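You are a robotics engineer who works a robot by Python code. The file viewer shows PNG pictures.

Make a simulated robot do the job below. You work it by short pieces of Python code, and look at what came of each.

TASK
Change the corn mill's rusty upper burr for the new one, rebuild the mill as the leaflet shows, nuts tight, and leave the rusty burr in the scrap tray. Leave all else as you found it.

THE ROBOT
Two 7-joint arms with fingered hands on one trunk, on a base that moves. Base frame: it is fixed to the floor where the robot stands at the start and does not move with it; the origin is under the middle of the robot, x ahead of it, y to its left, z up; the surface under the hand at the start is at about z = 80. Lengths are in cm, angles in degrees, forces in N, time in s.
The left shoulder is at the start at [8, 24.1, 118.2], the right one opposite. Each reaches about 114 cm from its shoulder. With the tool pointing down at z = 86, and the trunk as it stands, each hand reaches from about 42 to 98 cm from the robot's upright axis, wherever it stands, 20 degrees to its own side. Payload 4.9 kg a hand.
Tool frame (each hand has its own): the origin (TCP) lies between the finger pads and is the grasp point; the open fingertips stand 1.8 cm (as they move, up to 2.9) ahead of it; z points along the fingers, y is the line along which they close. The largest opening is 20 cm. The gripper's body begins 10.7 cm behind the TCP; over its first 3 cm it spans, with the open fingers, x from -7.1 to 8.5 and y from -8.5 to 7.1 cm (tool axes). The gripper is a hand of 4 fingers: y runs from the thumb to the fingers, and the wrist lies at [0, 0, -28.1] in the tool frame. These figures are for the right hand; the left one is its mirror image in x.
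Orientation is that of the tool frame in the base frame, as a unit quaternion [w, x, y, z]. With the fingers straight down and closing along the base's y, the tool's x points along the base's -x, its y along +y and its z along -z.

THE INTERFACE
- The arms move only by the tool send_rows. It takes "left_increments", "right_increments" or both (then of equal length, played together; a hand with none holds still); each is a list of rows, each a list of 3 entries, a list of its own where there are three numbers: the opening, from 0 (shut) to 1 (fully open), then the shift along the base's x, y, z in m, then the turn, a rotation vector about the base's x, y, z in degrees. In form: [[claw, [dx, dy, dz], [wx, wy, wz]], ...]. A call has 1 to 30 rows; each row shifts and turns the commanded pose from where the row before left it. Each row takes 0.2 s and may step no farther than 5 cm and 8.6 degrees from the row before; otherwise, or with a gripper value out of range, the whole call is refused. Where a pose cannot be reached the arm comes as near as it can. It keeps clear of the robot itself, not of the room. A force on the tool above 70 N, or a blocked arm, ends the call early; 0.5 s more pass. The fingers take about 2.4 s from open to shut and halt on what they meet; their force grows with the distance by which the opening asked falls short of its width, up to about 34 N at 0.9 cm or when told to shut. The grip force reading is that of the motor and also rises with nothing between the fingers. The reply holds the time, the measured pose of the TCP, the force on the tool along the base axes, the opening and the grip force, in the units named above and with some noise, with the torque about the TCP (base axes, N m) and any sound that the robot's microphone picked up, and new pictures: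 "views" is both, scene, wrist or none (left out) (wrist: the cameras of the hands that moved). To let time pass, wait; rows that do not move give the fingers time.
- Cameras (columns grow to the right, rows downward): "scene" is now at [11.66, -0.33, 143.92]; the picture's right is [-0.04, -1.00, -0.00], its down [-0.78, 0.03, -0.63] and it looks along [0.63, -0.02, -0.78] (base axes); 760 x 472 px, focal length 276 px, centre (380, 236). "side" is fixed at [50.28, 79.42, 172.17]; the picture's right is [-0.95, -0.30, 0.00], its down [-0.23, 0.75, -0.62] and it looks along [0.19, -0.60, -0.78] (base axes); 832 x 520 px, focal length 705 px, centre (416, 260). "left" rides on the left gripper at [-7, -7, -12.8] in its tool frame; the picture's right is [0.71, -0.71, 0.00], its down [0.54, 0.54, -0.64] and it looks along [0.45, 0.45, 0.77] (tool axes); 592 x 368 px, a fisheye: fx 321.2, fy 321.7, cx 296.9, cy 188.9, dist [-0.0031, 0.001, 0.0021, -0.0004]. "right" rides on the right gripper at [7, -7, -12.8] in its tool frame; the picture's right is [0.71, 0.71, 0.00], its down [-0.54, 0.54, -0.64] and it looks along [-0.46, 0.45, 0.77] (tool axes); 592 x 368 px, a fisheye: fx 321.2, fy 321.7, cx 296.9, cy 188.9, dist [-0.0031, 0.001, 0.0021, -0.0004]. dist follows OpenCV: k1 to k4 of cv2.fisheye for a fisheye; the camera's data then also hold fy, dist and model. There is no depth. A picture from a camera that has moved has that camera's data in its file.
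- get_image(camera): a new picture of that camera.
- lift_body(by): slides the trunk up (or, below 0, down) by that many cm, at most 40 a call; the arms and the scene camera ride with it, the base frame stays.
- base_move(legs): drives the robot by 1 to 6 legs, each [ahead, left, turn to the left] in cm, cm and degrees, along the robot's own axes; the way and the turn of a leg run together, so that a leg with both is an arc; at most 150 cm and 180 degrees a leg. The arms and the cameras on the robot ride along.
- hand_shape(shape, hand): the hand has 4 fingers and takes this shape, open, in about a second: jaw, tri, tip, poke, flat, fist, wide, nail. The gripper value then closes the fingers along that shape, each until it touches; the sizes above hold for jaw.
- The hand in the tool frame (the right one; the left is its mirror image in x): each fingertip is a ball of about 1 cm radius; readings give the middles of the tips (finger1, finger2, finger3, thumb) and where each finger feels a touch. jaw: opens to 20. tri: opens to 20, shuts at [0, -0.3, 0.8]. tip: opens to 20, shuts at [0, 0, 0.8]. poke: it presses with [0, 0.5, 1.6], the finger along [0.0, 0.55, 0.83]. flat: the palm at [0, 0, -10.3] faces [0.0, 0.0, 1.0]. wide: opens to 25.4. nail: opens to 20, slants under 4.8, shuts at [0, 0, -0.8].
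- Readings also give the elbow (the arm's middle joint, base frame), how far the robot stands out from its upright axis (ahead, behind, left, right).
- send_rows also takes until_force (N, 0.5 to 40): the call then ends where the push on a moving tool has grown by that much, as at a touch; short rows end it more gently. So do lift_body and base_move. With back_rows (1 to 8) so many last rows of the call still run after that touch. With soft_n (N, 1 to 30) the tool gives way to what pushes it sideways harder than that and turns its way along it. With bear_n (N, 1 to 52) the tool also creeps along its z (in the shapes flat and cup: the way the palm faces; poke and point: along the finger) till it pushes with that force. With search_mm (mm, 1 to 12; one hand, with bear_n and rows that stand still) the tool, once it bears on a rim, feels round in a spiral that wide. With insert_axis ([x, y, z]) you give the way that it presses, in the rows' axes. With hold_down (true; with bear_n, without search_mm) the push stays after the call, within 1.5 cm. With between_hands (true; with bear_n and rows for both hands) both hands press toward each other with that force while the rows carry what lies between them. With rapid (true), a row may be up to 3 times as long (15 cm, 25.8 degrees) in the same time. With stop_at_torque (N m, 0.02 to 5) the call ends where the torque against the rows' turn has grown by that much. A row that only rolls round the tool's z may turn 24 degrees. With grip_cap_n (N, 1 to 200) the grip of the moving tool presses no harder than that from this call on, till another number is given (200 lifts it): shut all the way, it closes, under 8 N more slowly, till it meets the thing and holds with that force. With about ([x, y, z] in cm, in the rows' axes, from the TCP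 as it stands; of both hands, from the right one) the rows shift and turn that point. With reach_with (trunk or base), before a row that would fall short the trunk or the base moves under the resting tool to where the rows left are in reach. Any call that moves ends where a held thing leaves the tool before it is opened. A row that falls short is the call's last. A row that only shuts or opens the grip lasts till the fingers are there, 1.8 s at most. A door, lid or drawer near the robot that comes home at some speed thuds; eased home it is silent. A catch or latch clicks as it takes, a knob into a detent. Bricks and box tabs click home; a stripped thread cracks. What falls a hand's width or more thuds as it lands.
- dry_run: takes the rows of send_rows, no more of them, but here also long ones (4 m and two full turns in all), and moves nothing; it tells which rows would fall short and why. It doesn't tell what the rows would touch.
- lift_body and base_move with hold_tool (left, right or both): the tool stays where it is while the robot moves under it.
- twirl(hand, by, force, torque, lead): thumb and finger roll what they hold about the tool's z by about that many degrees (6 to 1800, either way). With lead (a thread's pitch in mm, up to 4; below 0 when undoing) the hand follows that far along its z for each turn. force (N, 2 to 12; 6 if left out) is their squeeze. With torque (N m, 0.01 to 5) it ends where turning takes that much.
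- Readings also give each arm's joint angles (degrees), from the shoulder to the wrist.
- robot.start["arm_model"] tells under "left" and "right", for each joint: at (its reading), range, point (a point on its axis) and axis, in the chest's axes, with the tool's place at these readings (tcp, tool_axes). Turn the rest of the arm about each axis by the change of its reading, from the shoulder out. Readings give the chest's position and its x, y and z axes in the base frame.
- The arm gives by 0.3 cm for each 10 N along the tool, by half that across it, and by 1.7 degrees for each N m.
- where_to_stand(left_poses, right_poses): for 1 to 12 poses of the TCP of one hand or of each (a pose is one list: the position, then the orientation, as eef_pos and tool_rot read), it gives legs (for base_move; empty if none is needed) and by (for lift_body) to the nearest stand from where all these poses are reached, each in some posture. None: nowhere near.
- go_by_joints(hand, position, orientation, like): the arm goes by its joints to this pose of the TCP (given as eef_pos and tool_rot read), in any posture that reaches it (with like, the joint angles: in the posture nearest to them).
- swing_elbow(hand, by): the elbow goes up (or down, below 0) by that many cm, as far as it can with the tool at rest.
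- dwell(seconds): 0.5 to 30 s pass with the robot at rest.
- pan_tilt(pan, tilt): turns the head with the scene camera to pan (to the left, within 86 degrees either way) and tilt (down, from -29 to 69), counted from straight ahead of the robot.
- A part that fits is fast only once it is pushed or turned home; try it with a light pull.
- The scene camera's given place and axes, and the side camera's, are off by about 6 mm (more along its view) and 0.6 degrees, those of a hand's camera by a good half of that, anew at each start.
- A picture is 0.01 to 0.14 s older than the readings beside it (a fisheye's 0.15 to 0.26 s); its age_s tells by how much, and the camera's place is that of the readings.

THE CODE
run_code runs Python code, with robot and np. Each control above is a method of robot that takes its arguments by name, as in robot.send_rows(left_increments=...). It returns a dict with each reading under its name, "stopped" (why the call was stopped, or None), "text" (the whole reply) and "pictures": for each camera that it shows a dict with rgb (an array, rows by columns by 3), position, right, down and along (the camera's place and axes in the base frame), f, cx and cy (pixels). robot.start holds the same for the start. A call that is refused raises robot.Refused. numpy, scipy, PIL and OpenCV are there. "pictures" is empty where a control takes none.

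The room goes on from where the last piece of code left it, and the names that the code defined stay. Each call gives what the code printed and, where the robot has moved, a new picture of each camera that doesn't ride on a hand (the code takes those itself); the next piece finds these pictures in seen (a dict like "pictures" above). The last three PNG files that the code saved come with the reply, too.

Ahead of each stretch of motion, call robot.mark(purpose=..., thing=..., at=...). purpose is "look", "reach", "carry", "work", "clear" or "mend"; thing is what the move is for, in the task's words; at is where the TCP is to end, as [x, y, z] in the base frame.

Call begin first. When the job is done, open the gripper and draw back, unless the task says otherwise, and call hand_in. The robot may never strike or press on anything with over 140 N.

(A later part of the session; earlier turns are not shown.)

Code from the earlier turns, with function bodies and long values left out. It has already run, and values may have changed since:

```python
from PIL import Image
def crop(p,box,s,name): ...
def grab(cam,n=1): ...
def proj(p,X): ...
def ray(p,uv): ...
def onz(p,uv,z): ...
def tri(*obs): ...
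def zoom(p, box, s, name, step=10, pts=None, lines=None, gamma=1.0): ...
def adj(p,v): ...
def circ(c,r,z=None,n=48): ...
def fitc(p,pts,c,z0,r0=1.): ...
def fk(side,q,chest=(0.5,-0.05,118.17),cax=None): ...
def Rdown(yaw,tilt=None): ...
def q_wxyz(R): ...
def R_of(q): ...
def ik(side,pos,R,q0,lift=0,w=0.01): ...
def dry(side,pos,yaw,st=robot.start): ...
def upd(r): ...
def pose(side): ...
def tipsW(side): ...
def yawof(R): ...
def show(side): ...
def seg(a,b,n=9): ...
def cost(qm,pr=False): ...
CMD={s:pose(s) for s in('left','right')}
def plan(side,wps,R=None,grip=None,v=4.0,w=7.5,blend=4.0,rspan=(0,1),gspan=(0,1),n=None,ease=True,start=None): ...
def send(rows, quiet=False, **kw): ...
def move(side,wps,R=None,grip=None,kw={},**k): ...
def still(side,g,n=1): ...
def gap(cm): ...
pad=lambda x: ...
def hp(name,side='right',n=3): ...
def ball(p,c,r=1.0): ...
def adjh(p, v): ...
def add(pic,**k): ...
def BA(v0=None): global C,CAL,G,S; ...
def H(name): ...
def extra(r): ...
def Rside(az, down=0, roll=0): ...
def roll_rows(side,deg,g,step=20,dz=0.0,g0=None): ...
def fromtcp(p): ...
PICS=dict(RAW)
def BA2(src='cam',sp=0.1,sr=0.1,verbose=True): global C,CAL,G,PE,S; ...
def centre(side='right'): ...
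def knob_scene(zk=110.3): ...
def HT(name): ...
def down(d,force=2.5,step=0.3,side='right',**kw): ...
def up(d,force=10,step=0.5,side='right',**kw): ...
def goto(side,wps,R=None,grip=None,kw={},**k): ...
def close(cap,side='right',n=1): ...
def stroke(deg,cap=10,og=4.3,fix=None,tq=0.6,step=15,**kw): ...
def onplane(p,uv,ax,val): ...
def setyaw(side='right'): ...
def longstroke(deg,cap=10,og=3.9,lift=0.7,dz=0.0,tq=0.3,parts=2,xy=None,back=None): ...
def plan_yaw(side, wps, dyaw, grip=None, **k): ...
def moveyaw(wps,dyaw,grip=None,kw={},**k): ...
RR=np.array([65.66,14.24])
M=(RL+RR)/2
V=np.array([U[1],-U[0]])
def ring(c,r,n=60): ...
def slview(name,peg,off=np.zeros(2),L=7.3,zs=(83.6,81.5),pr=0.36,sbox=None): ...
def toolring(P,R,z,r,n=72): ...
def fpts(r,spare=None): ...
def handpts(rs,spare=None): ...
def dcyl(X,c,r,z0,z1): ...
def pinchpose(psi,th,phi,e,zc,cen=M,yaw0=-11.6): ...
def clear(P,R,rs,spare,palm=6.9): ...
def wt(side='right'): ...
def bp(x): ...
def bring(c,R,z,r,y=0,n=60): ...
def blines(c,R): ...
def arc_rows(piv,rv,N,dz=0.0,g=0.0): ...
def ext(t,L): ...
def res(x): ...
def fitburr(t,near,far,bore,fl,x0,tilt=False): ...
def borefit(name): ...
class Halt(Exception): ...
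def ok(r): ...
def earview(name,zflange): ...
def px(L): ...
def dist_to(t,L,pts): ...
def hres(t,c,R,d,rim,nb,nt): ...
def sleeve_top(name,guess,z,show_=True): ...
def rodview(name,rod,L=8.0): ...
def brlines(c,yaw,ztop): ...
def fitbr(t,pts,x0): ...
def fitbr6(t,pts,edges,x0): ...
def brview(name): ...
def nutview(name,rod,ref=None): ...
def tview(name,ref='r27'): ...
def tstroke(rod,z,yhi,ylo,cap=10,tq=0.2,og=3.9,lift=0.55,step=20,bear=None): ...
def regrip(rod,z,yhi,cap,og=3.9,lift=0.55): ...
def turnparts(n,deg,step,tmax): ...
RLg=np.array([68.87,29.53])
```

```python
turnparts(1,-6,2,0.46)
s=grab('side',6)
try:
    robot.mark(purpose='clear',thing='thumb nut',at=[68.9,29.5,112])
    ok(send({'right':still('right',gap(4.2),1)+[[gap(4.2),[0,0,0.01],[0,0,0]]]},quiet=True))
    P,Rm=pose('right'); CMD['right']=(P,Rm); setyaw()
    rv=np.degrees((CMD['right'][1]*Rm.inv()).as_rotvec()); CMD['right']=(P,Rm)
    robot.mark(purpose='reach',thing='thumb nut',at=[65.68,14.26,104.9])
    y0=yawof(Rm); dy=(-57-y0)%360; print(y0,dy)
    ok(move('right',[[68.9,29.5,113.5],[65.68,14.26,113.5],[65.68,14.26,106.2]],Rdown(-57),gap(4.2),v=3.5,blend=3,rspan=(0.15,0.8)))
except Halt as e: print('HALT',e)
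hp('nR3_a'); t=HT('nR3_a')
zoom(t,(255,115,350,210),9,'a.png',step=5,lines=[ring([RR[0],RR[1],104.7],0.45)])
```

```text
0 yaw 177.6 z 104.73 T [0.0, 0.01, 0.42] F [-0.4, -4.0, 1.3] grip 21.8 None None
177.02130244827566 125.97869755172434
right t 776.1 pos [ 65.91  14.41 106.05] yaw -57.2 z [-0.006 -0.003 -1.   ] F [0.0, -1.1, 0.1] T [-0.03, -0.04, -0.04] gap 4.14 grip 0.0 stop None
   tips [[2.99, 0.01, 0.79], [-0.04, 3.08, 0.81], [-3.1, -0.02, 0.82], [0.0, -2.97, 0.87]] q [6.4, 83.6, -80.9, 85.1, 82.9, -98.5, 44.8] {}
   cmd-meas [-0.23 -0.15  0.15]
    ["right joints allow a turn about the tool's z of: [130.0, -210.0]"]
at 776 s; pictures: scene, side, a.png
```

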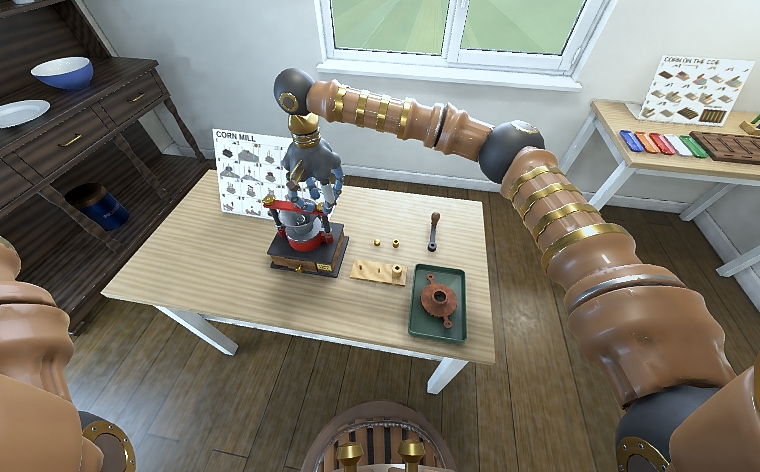

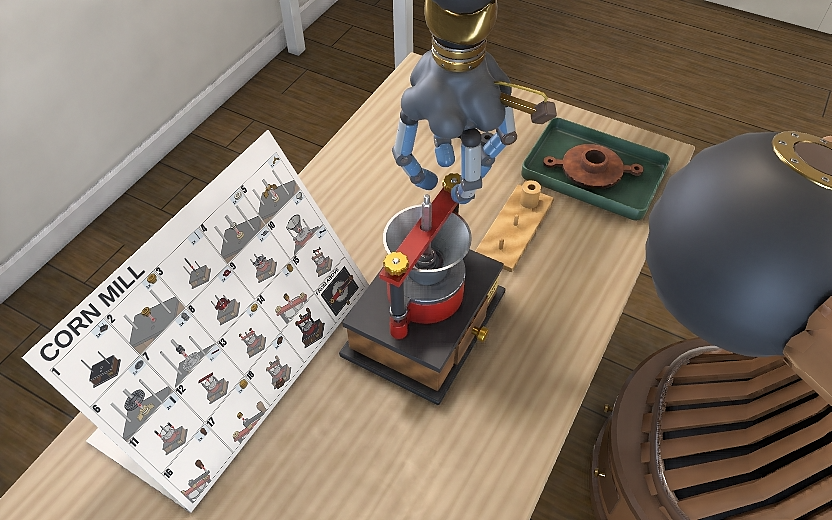

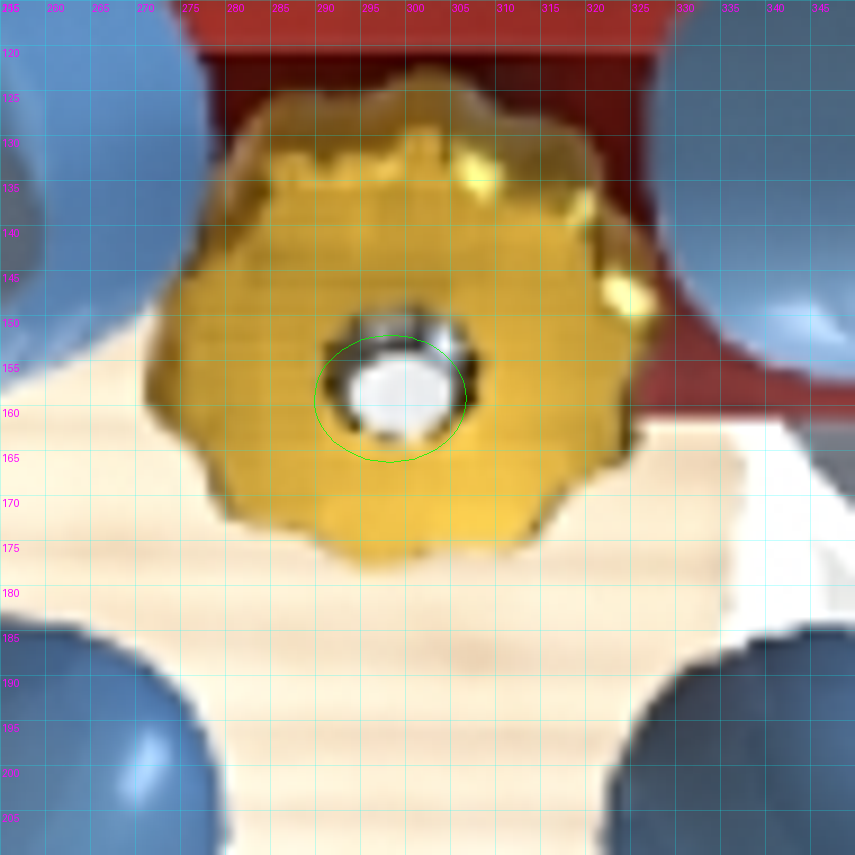

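```python
P,Rm=pose('right'); CMD['right']=(P,Rm)
try:
    ok(move('right',[[65.7,14.27,104.9]],Rdown(-57),gap(4.0),kw=dict(quiet=True),v=1.0))
    ok(close(24,n=3)); centre()
    robot.mark(purpose='work',thing='thumb nut',at=[65.68,14.26,104.9])
    hp('nR3_b')
    turnparts(6,-12,3,0.40)
except Halt as e: print('HALT',e)
tview('nR3_c','nR3_b'); show('right')
```

```text
right t 779.1 pos [ 65.58  14.15 104.92] yaw -56.7 z [ 0.002 -0.001 -1.   ] F [-1.5, 0.2, -0.3] T [0.03, 0.06, -0.04] gap 2.55 grip 23.9 stop None
   tips [[2.15, 0.02, 0.82], [0.01, 2.18, 0.71], [-2.1, -0.12, 0.71], [0.03, -1.99, 0.72]] q [6.9, 82.6, -81.6, 86.1, 81.7, -97.8, 44.8] {'right_touch': [[1.61, 0.14, 0.79], [-0.02, 1.57, 0.62], [-1.47, 0.14, 0.66], [-0.01, -1.36, 0.74]]}
   cmd-meas [ 0.12  0.12 -0.02]
    ["right joints allow a turn about the tool's z of: [130.0, -210.0]"]
   centre tool [0.02 0.09] r 2.11 world [ 65.65  14.22 104.18]
0 yaw -68.6 z 104.92 T [-0.04, 0.1, 0.21] F [-1.7, -4.7, 0.1] grip 23.7 None None
1 yaw -80.0 z 104.92 T [0.0, 0.01, 0.36] F [-1.2, -1.2, -0.4] grip 24.2 None None
2 yaw -91.3 z 104.93 T [0.03, 0.05, 0.42] F [-0.9, -0.5, 1.3] grip 23.4 stopped in row 4 (right hand): the torque grew by the amount asked; the commanded pose is now the measured one None
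   centre tool [0.09 0.08] r 2.16 world [ 65.64  14.32 104.23]
right t 783.1 pos [ 65.56  14.24 104.93] yaw -91.3 z [-0.001 -0.007 -1.   ] F [-0.9, -0.5, 1.3] T [0.03, 0.05, 0.42] gap 2.54 grip 23.4 stop stopped in row 4 (right hand): the torque grew by the amount asked; the commanded pose is now the measured one
   tips [[2.24, 0.13, 0.69], [0.02, 2.24, 0.66], [-2.06, -0.06, 0.68], [0.06, -2.08, 0.77]] q [6.6, 81.9, -80.5, 85.9, 80.8, -99.0, 79.3] {'right_touch': [[1.53, 0.03, 0.77], [0.04, 1.55, 0.7], [-1.43, -0.02, 0.69], [0.07, -1.36, 0.69]]}
at 783 s; pictures: scene, side, a.png
```

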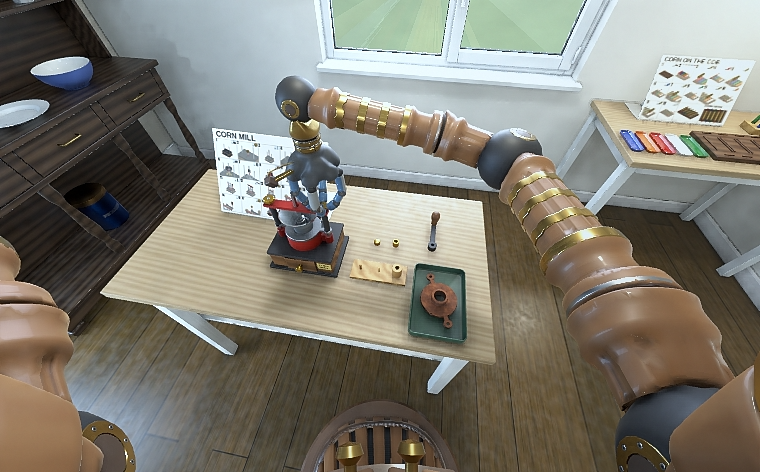

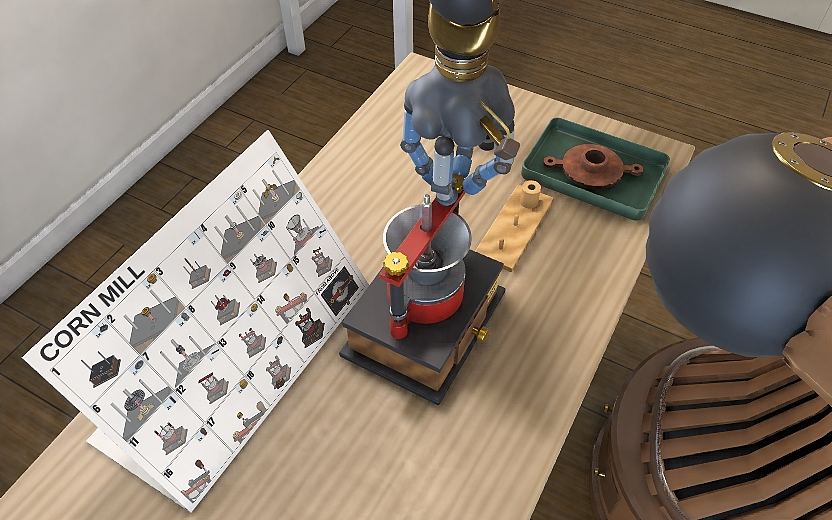

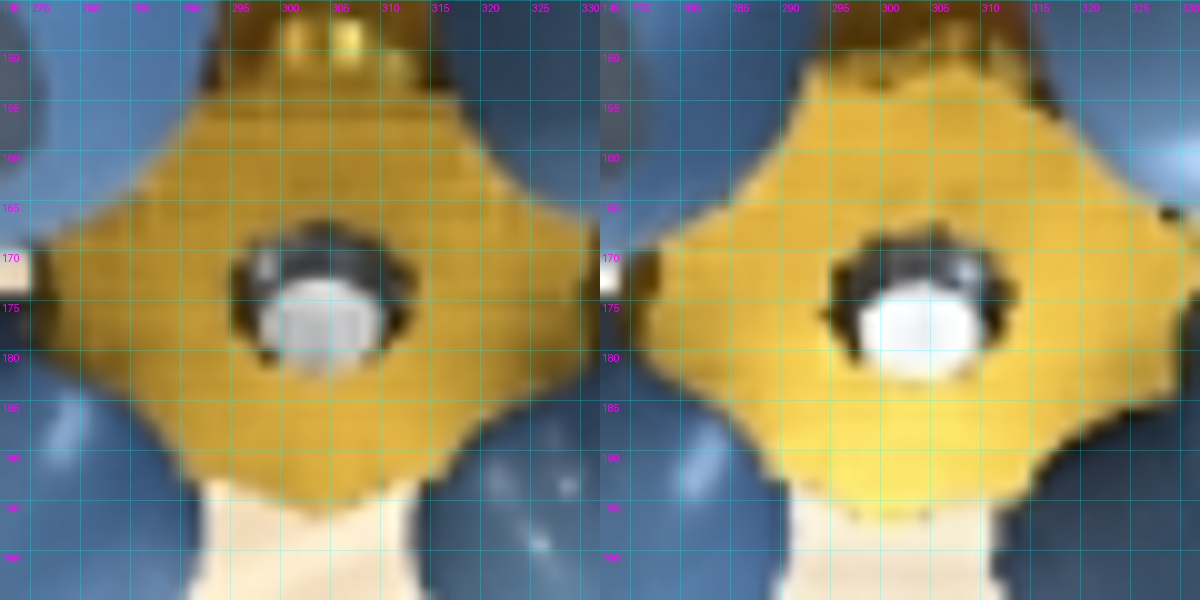

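```python
try:
    robot.mark(purpose='clear',thing='thumb nut',at=[65.6,14.2,110])
    ok(send({'right':still('right',gap(4.2),1)+[[gap(4.2),[0,0,0.01],[0,0,0]]]},quiet=True))
    P,Rm=pose('right'); CMD['right']=(P,Rm)
    robot.mark(purpose='reach',thing='brass bush',at=[69.35,-7.5,82.4])
    ok(move('right',[[65.6,14.2,111],[68.5,-4,106],[69.35,-7.5,95],[69.35,-7.5,86.5]],Rdown(-57),gap(4.0),v=4.5,blend=[3,7,5],rspan=(0.15,0.8)))
except Halt as e: print('HALT',e)
hp('bu2_a'); t=HT('bu2_a')
A=zoom(t,(255,100,350,195),6,None,step=5,lines=[ring([69.35,-7.5,82.7],1.05),ring([69.35,-7.5,80.15],1.05)])
B=zoom(PICS['bush_parked'],(255,100,350,195),6,None,step=5)
print(PICS['bush_parked']['tcp'][0])
im=Image.new('RGB',(570*3,1140)); im.paste(A,(0,0)); im.paste(B,(570,0))
for i,k in enumerate(['r22','r23','r24','r25']):
    a=zoom(PICS[k],(255,115,350,210),6,None,step=5); print(k,PICS[k]['tcp'][0],yawof(PICS[k]['tcp'][1]))
    im.paste(a,(570*((i+2)%3),570*((i+2)//3)))
im.save('a.png')
s=grab('side',8); PICS['s_nuts']=s
box=(375,160,485,345)
im=Image.new('RGB',(660*2,1110))
for i,a in enumerate([PICS['s_br_seated'],s]): im.paste(zoom(a,box,6,None,step=10),(660*i,0))
im.save('b.png')
```

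```text
right t 789.0 pos [69.25 -7.51 86.75] yaw -57.1 z [ 0.002 -0.001 -1.   ] F [-0.1, 0.3, -0.3] T [-0.02, -0.01, -0.01] gap 4.07 grip 0.0 stop None
   tips [[3.13, -0.02, 0.86], [-0.05, 3.02, 0.86], [-3.18, 0.07, 0.79], [-0.05, -2.94, 0.9]] q [30.8, 73.2, -95.8, 92.3, 72.7, -85.0, 30.2] {}
   cmd-meas [ 0.1   0.01 -0.25]
    ["right joints allow a turn about the tool's z of: [160.0, -200.0]"]
[69.55 -7.67 86.01]
r22 [ 67.18  21.87 110.22] -56.87678414629497
r23 [ 67.38  21.68 105.37] -56.873449468599205
r24 [ 67.43  21.82 107.29] -56.873449468599205
r25 [69.39 -7.62 82.41] -56.873449468599205
at 789 s; pictures: scene, side, a.png, b.png
```

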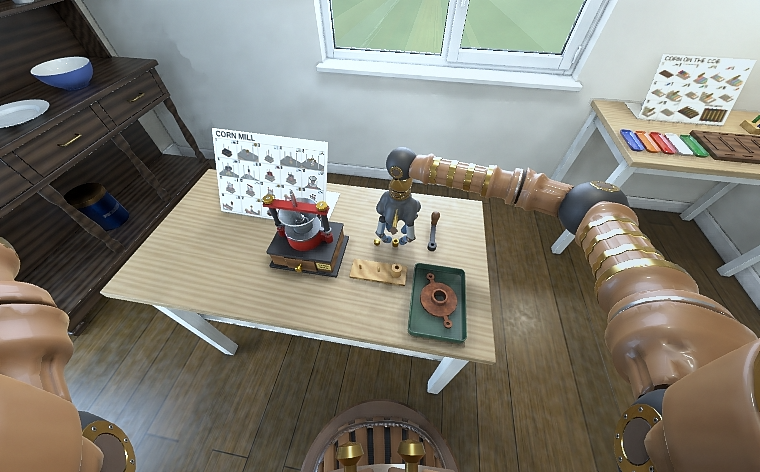

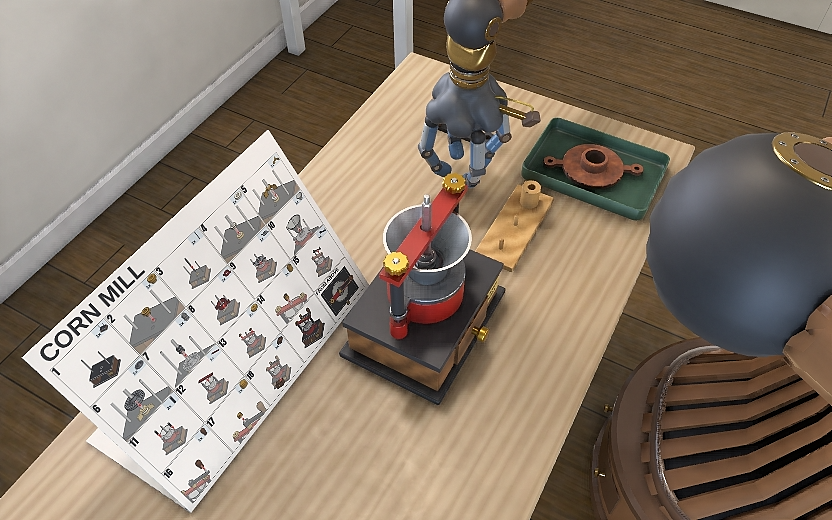

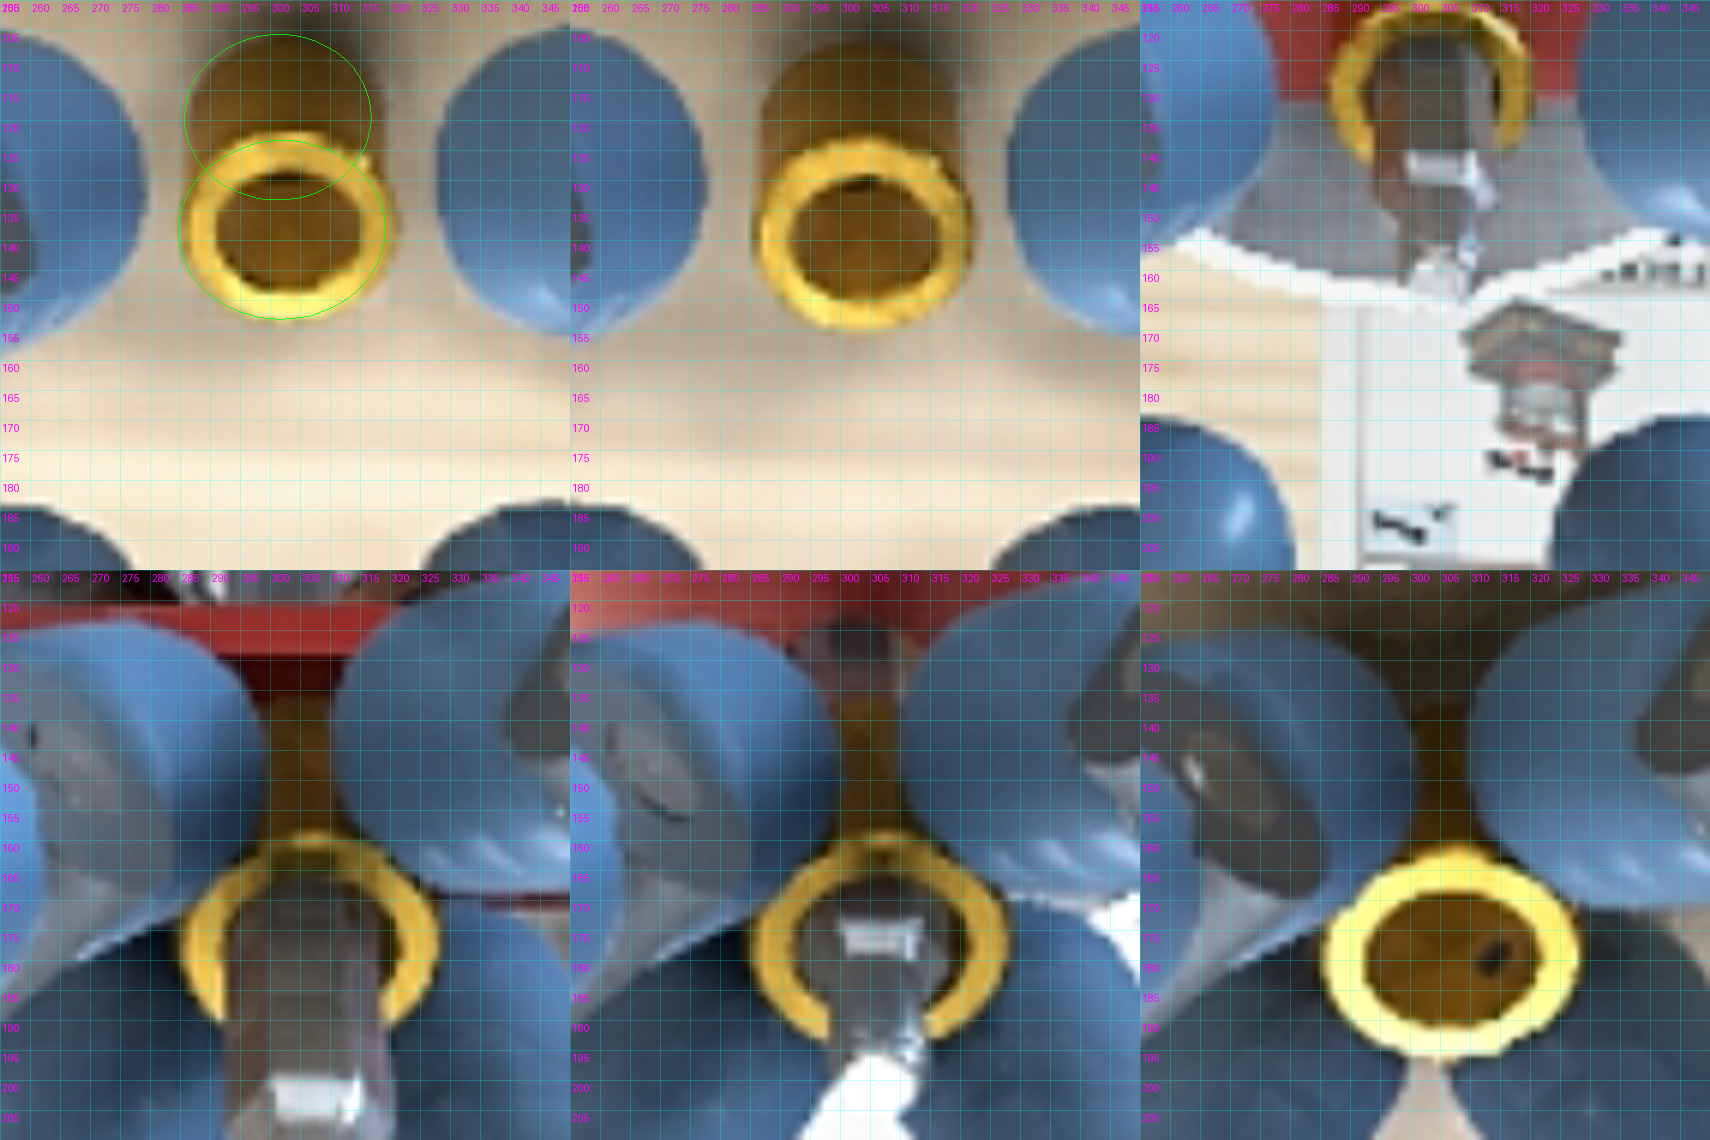

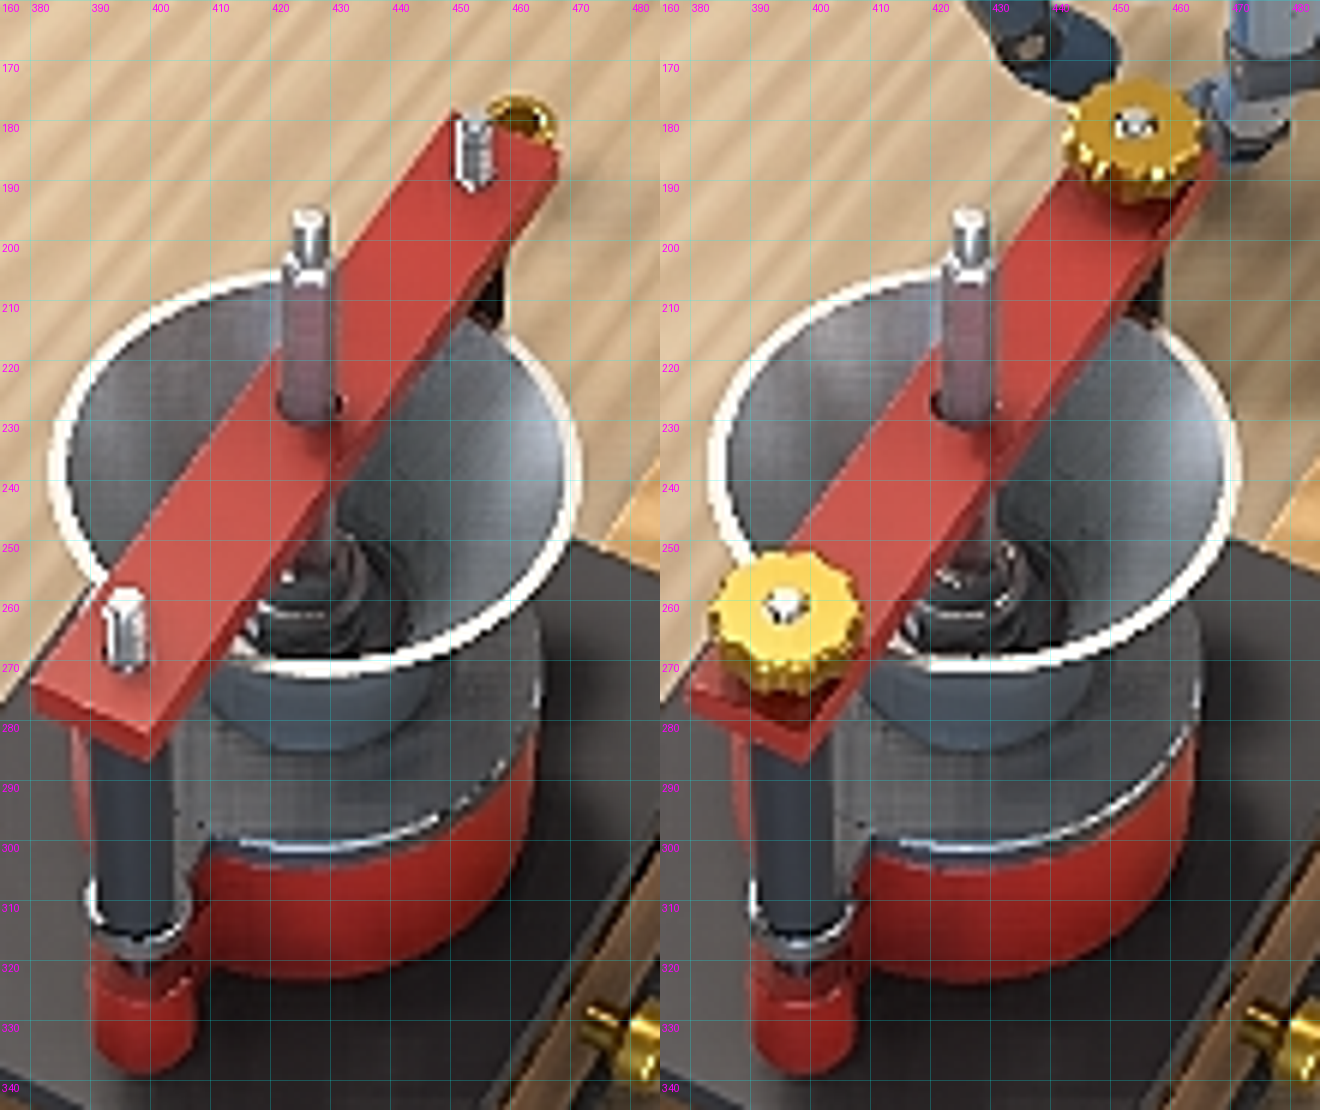

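```python
q=onz(t,(303.3,137.7),82.7); print(q)
P,Rm=pose('right'); CMD['right']=((P+CMD['right'][0])/2,CMD['right'][1])
try:
    ok(move('right',[[q[0],q[1],82.3]],Rdown(-57),gap(4.0),kw=dict(until_force=8,quiet=True),v=1.8))
    ok(close(10,n=3)); centre()
except Halt as e: print('HALT',e)
hp('bu2_b'); t=HT('bu2_b')
im=Image.new('RGB',(1140,570)); im.paste(zoom(t,(255,115,350,210),6,None,step=5),(0,0)); im.paste(zoom(PICS['r25'],(255,115,350,210),6,None,step=5),(570,0)); im.save('a.png')
```

```text
[69.2948324  -7.40844453 82.7       ]
right t 793.1 pos [69.28 -7.35 82.38] yaw -57.1 z [ 0.  0. -1.] F [-0.5, 0.8, -0.5] T [0.01, -0.01, -0.03] gap 1.63 grip 9.9 stop None
   tips [[1.79, -0.04, 0.86], [0.12, 1.76, 0.81], [-1.82, 0.16, 0.83], [-0.03, -1.75, 0.77]] q [30.2, 70.0, -97.6, 89.5, 69.7, -82.6, 29.0] {'right_touch': [[1.04, -0.13, 0.81], [0.23, 1.01, 0.74], [-1.13, 0.1, 0.81], [-0.11, -1.05, 0.77]]}
   cmd-meas [ 0.01 -0.06 -0.08]
    ["right joints allow a turn about the tool's z of: [180.0, -200.0]"]
   centre tool [-0.02  0.01] r 1.78 world [69.3  -7.36 81.56]
at 793 s; pictures: scene, side, a.png
```

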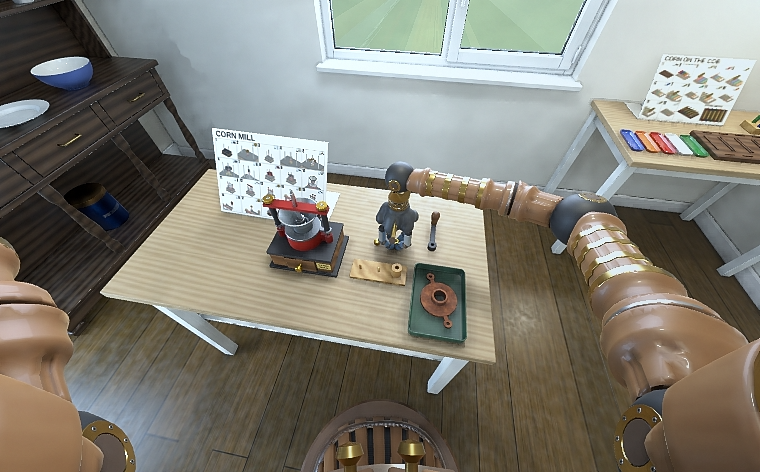

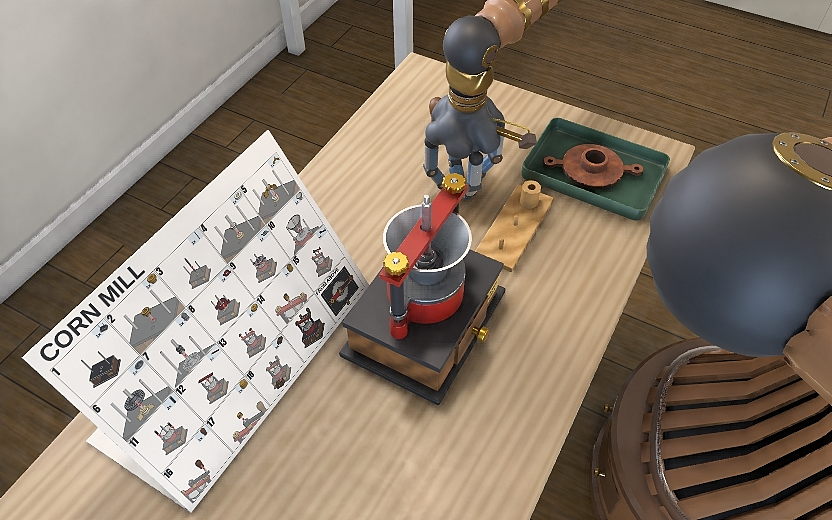

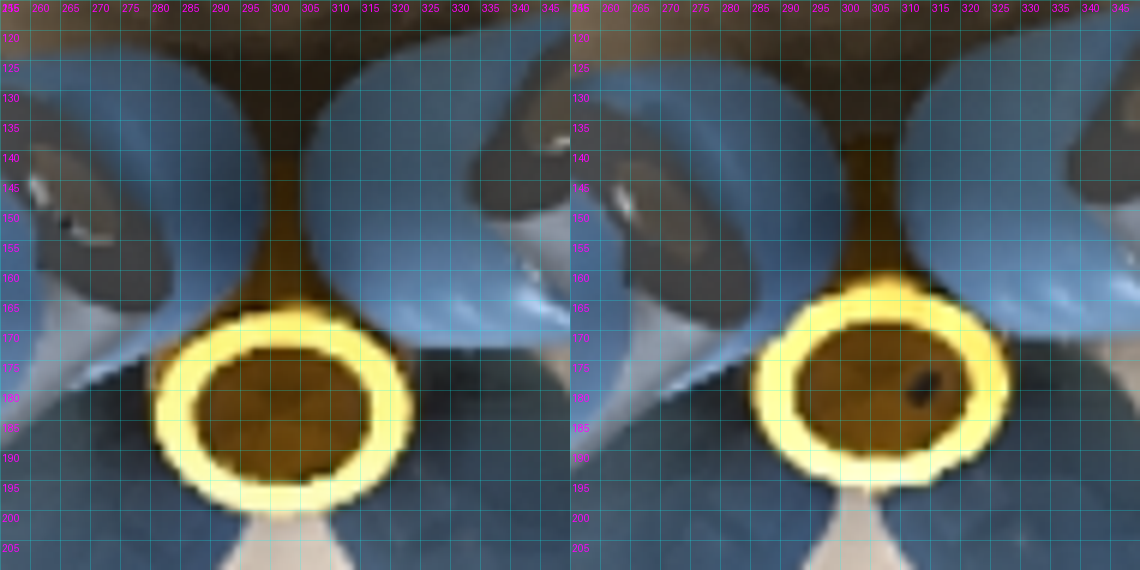

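```python
robot.mark(purpose='carry',thing='brass bush',at=[67.23,21.87,105.2])
try:
    ok(move('right',[[69.3,-7.4,97],[68.5,3,113.5],[M[0],M[1],113.5],[M[0],M[1],111.7]],Rdown(-57),0.0,v=4.2,blend=[7,8,1.5]))
except Halt as e: print('HALT',e)
def shaftview(name,zs=(108.9,107.6,102.9),zb=None,rb=1.07):
    hp(name); t=HT(name); c=centre(); P,R=pose('right')
    s=grab('side',6); PICS['s_'+name]=s; sa=adj(s,CAL[:6])
    ln=[ring([M[0],M[1],108.9],0.35),ring([M[0],M[1],107.6],0.55),ring([M[0],M[1],102.9],0.725),ring([M[0],M[1],P[2]+0.35],rb)]
    A=zoom(t,(265,85,340,210),7,None,step=5,lines=ln)
    u,v=proj(sa,[[M[0],M[1],108.9]])[0]
    B=zoom(sa,(u-22,v-28,u+22,v+34),14,None,step=5,lines=ln,gamma=0.8)
    im=Image.new('RGB',(525+616,875)); im.paste(A,(0,0)); im.paste(B,(525,0)); im.save('a.png')
    print('hand',proj(t,[[M[0],M[1],z] for z in(102.9,107.6,108.9,P[2]+0.35)]).round(1).tolist(),'side',proj(sa,[[M[0],M[1],z] for z in(102.9,107.6,108.9,P[2]+0.35)]).round(1).tolist())
shaftview('bu2_c')
```

```text
right t 796.7 pos [ 67.36  21.91 111.69] yaw -57.1 z [-0.001 -0.002 -1.   ] F [-0.8, -0.4, -0.9] T [-0.01, 0.02, 0.05] gap 1.62 grip 9.8 stop None
   tips [[1.52, -0.06, 0.77], [-0.05, 1.79, 0.8], [-1.78, 0.01, 0.79], [-0.03, -1.75, 0.77]] q [-4.1, 90.8, -81.5, 71.1, 87.7, -98.2, 42.1] {'right_touch': [[0.95, -0.09, 0.8], [0.15, 1.02, 0.79], [-1.12, 0.09, 0.8], [-0.14, -0.96, 0.78]]}
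   cmd-meas [-0.13 -0.03  0.01]
    ["right joints allow a turn about the tool's z of: [130.0, -210.0]"]
   centre tool [-0.13  0.02] r 1.71 world [ 67.45  21.81 110.91]
hand [[299.8, 104.1], [300.6, 135.5], [300.9, 146.7], [301.7, 180.0]] side [[426.4, 227.9], [427.0, 203.0], [427.1, 195.7], [427.6, 177.4]]
at 797 s; pictures: scene, side, a.png
```

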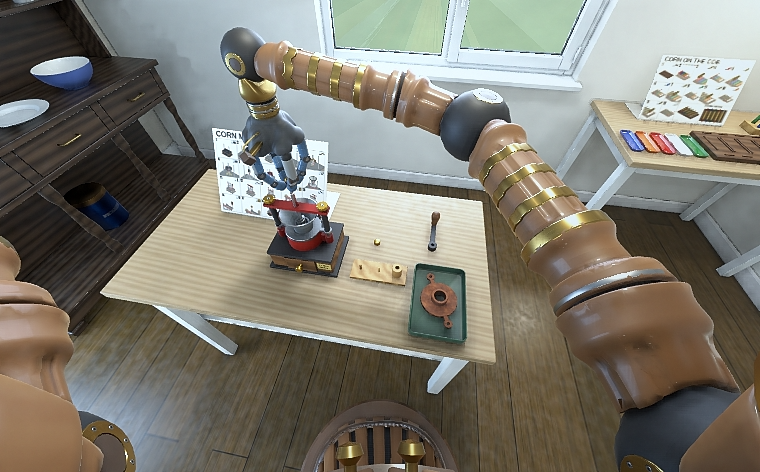

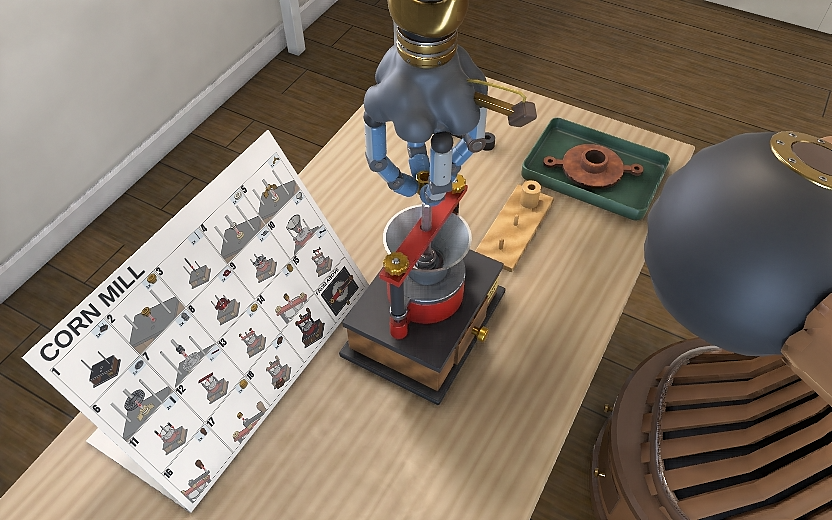

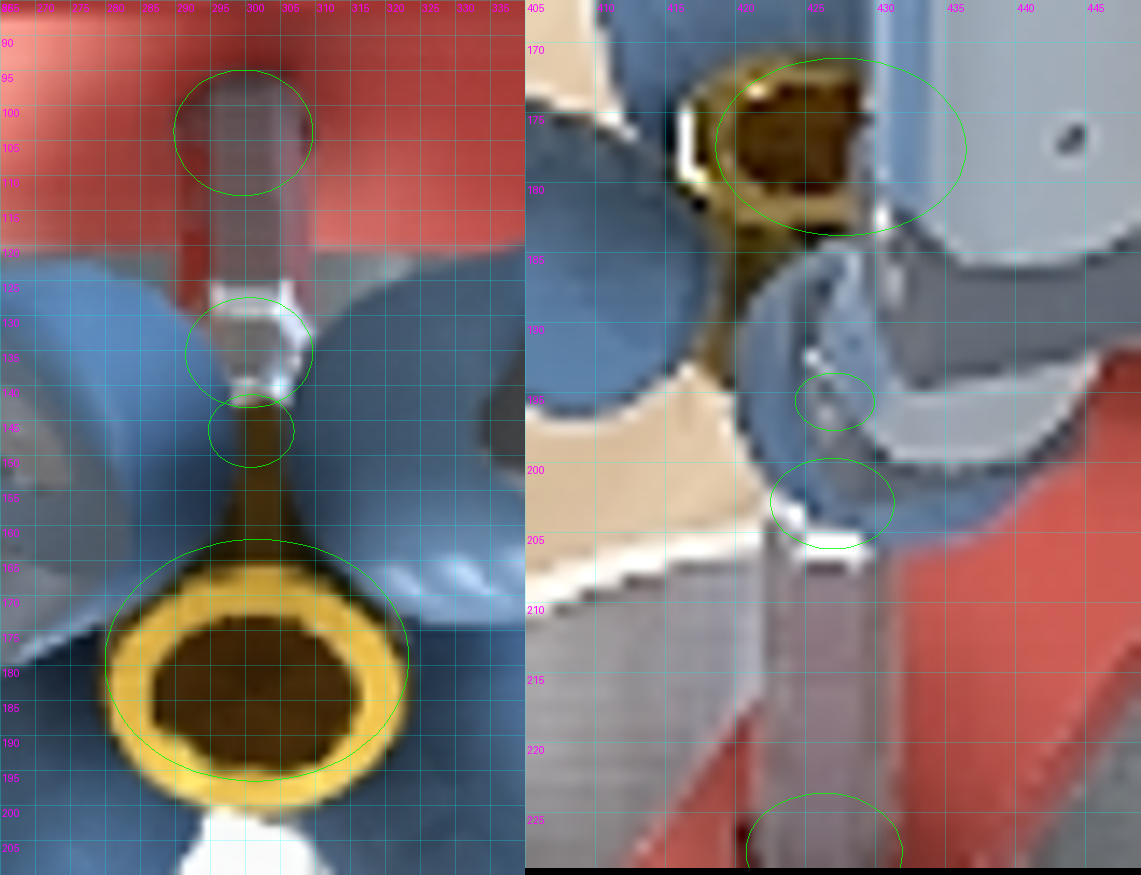

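```python
try:
    d=-0.22*V
    ok(send({'right':[[0.0,[d[0]/100,d[1]/100,-0.002],[0,0,0]]]},quiet=True))
    r=down(6.5,force=3.5,step=0.45)
except Halt as e: print('HALT',e)
shaftview('bu2_d')
```

```text
right t 800.9 pos [ 67.11  21.91 105.  ] yaw -57.1 z [-0.001 -0.002 -1.   ] F [-0.1, 0.4, 0.9] T [-0.03, -0.02, -0.03] gap 1.69 grip 10.3 stop None
   tips [[1.52, -0.06, 0.77], [-0.05, 1.79, 0.8], [-1.78, 0.01, 0.79], [-0.03, -1.75, 0.77]] q [-3.6, 85.8, -84.0, 72.4, 84.0, -94.4, 42.6] {'right_touch': [[0.92, -0.09, 0.81], [0.1, 1.13, 0.83], [-1.11, 0.12, 0.78], [-0.13, -1.05, 0.76]]}
   cmd-meas [-0.1   0.01 -0.  ]
    ["right joints allow a turn about the tool's z of: [130.0, -210.0]"]
   centre tool [-0.13  0.02] r 1.71 world [ 67.2   21.81 104.22]
hand [[302.0, 156.8], [303.6, 215.3], [304.2, 236.9], [302.7, 184.0]] side [[426.4, 227.9], [427.0, 203.0], [427.1, 195.7], [426.7, 215.1]]
at 801 s; pictures: scene, side, a.png
```

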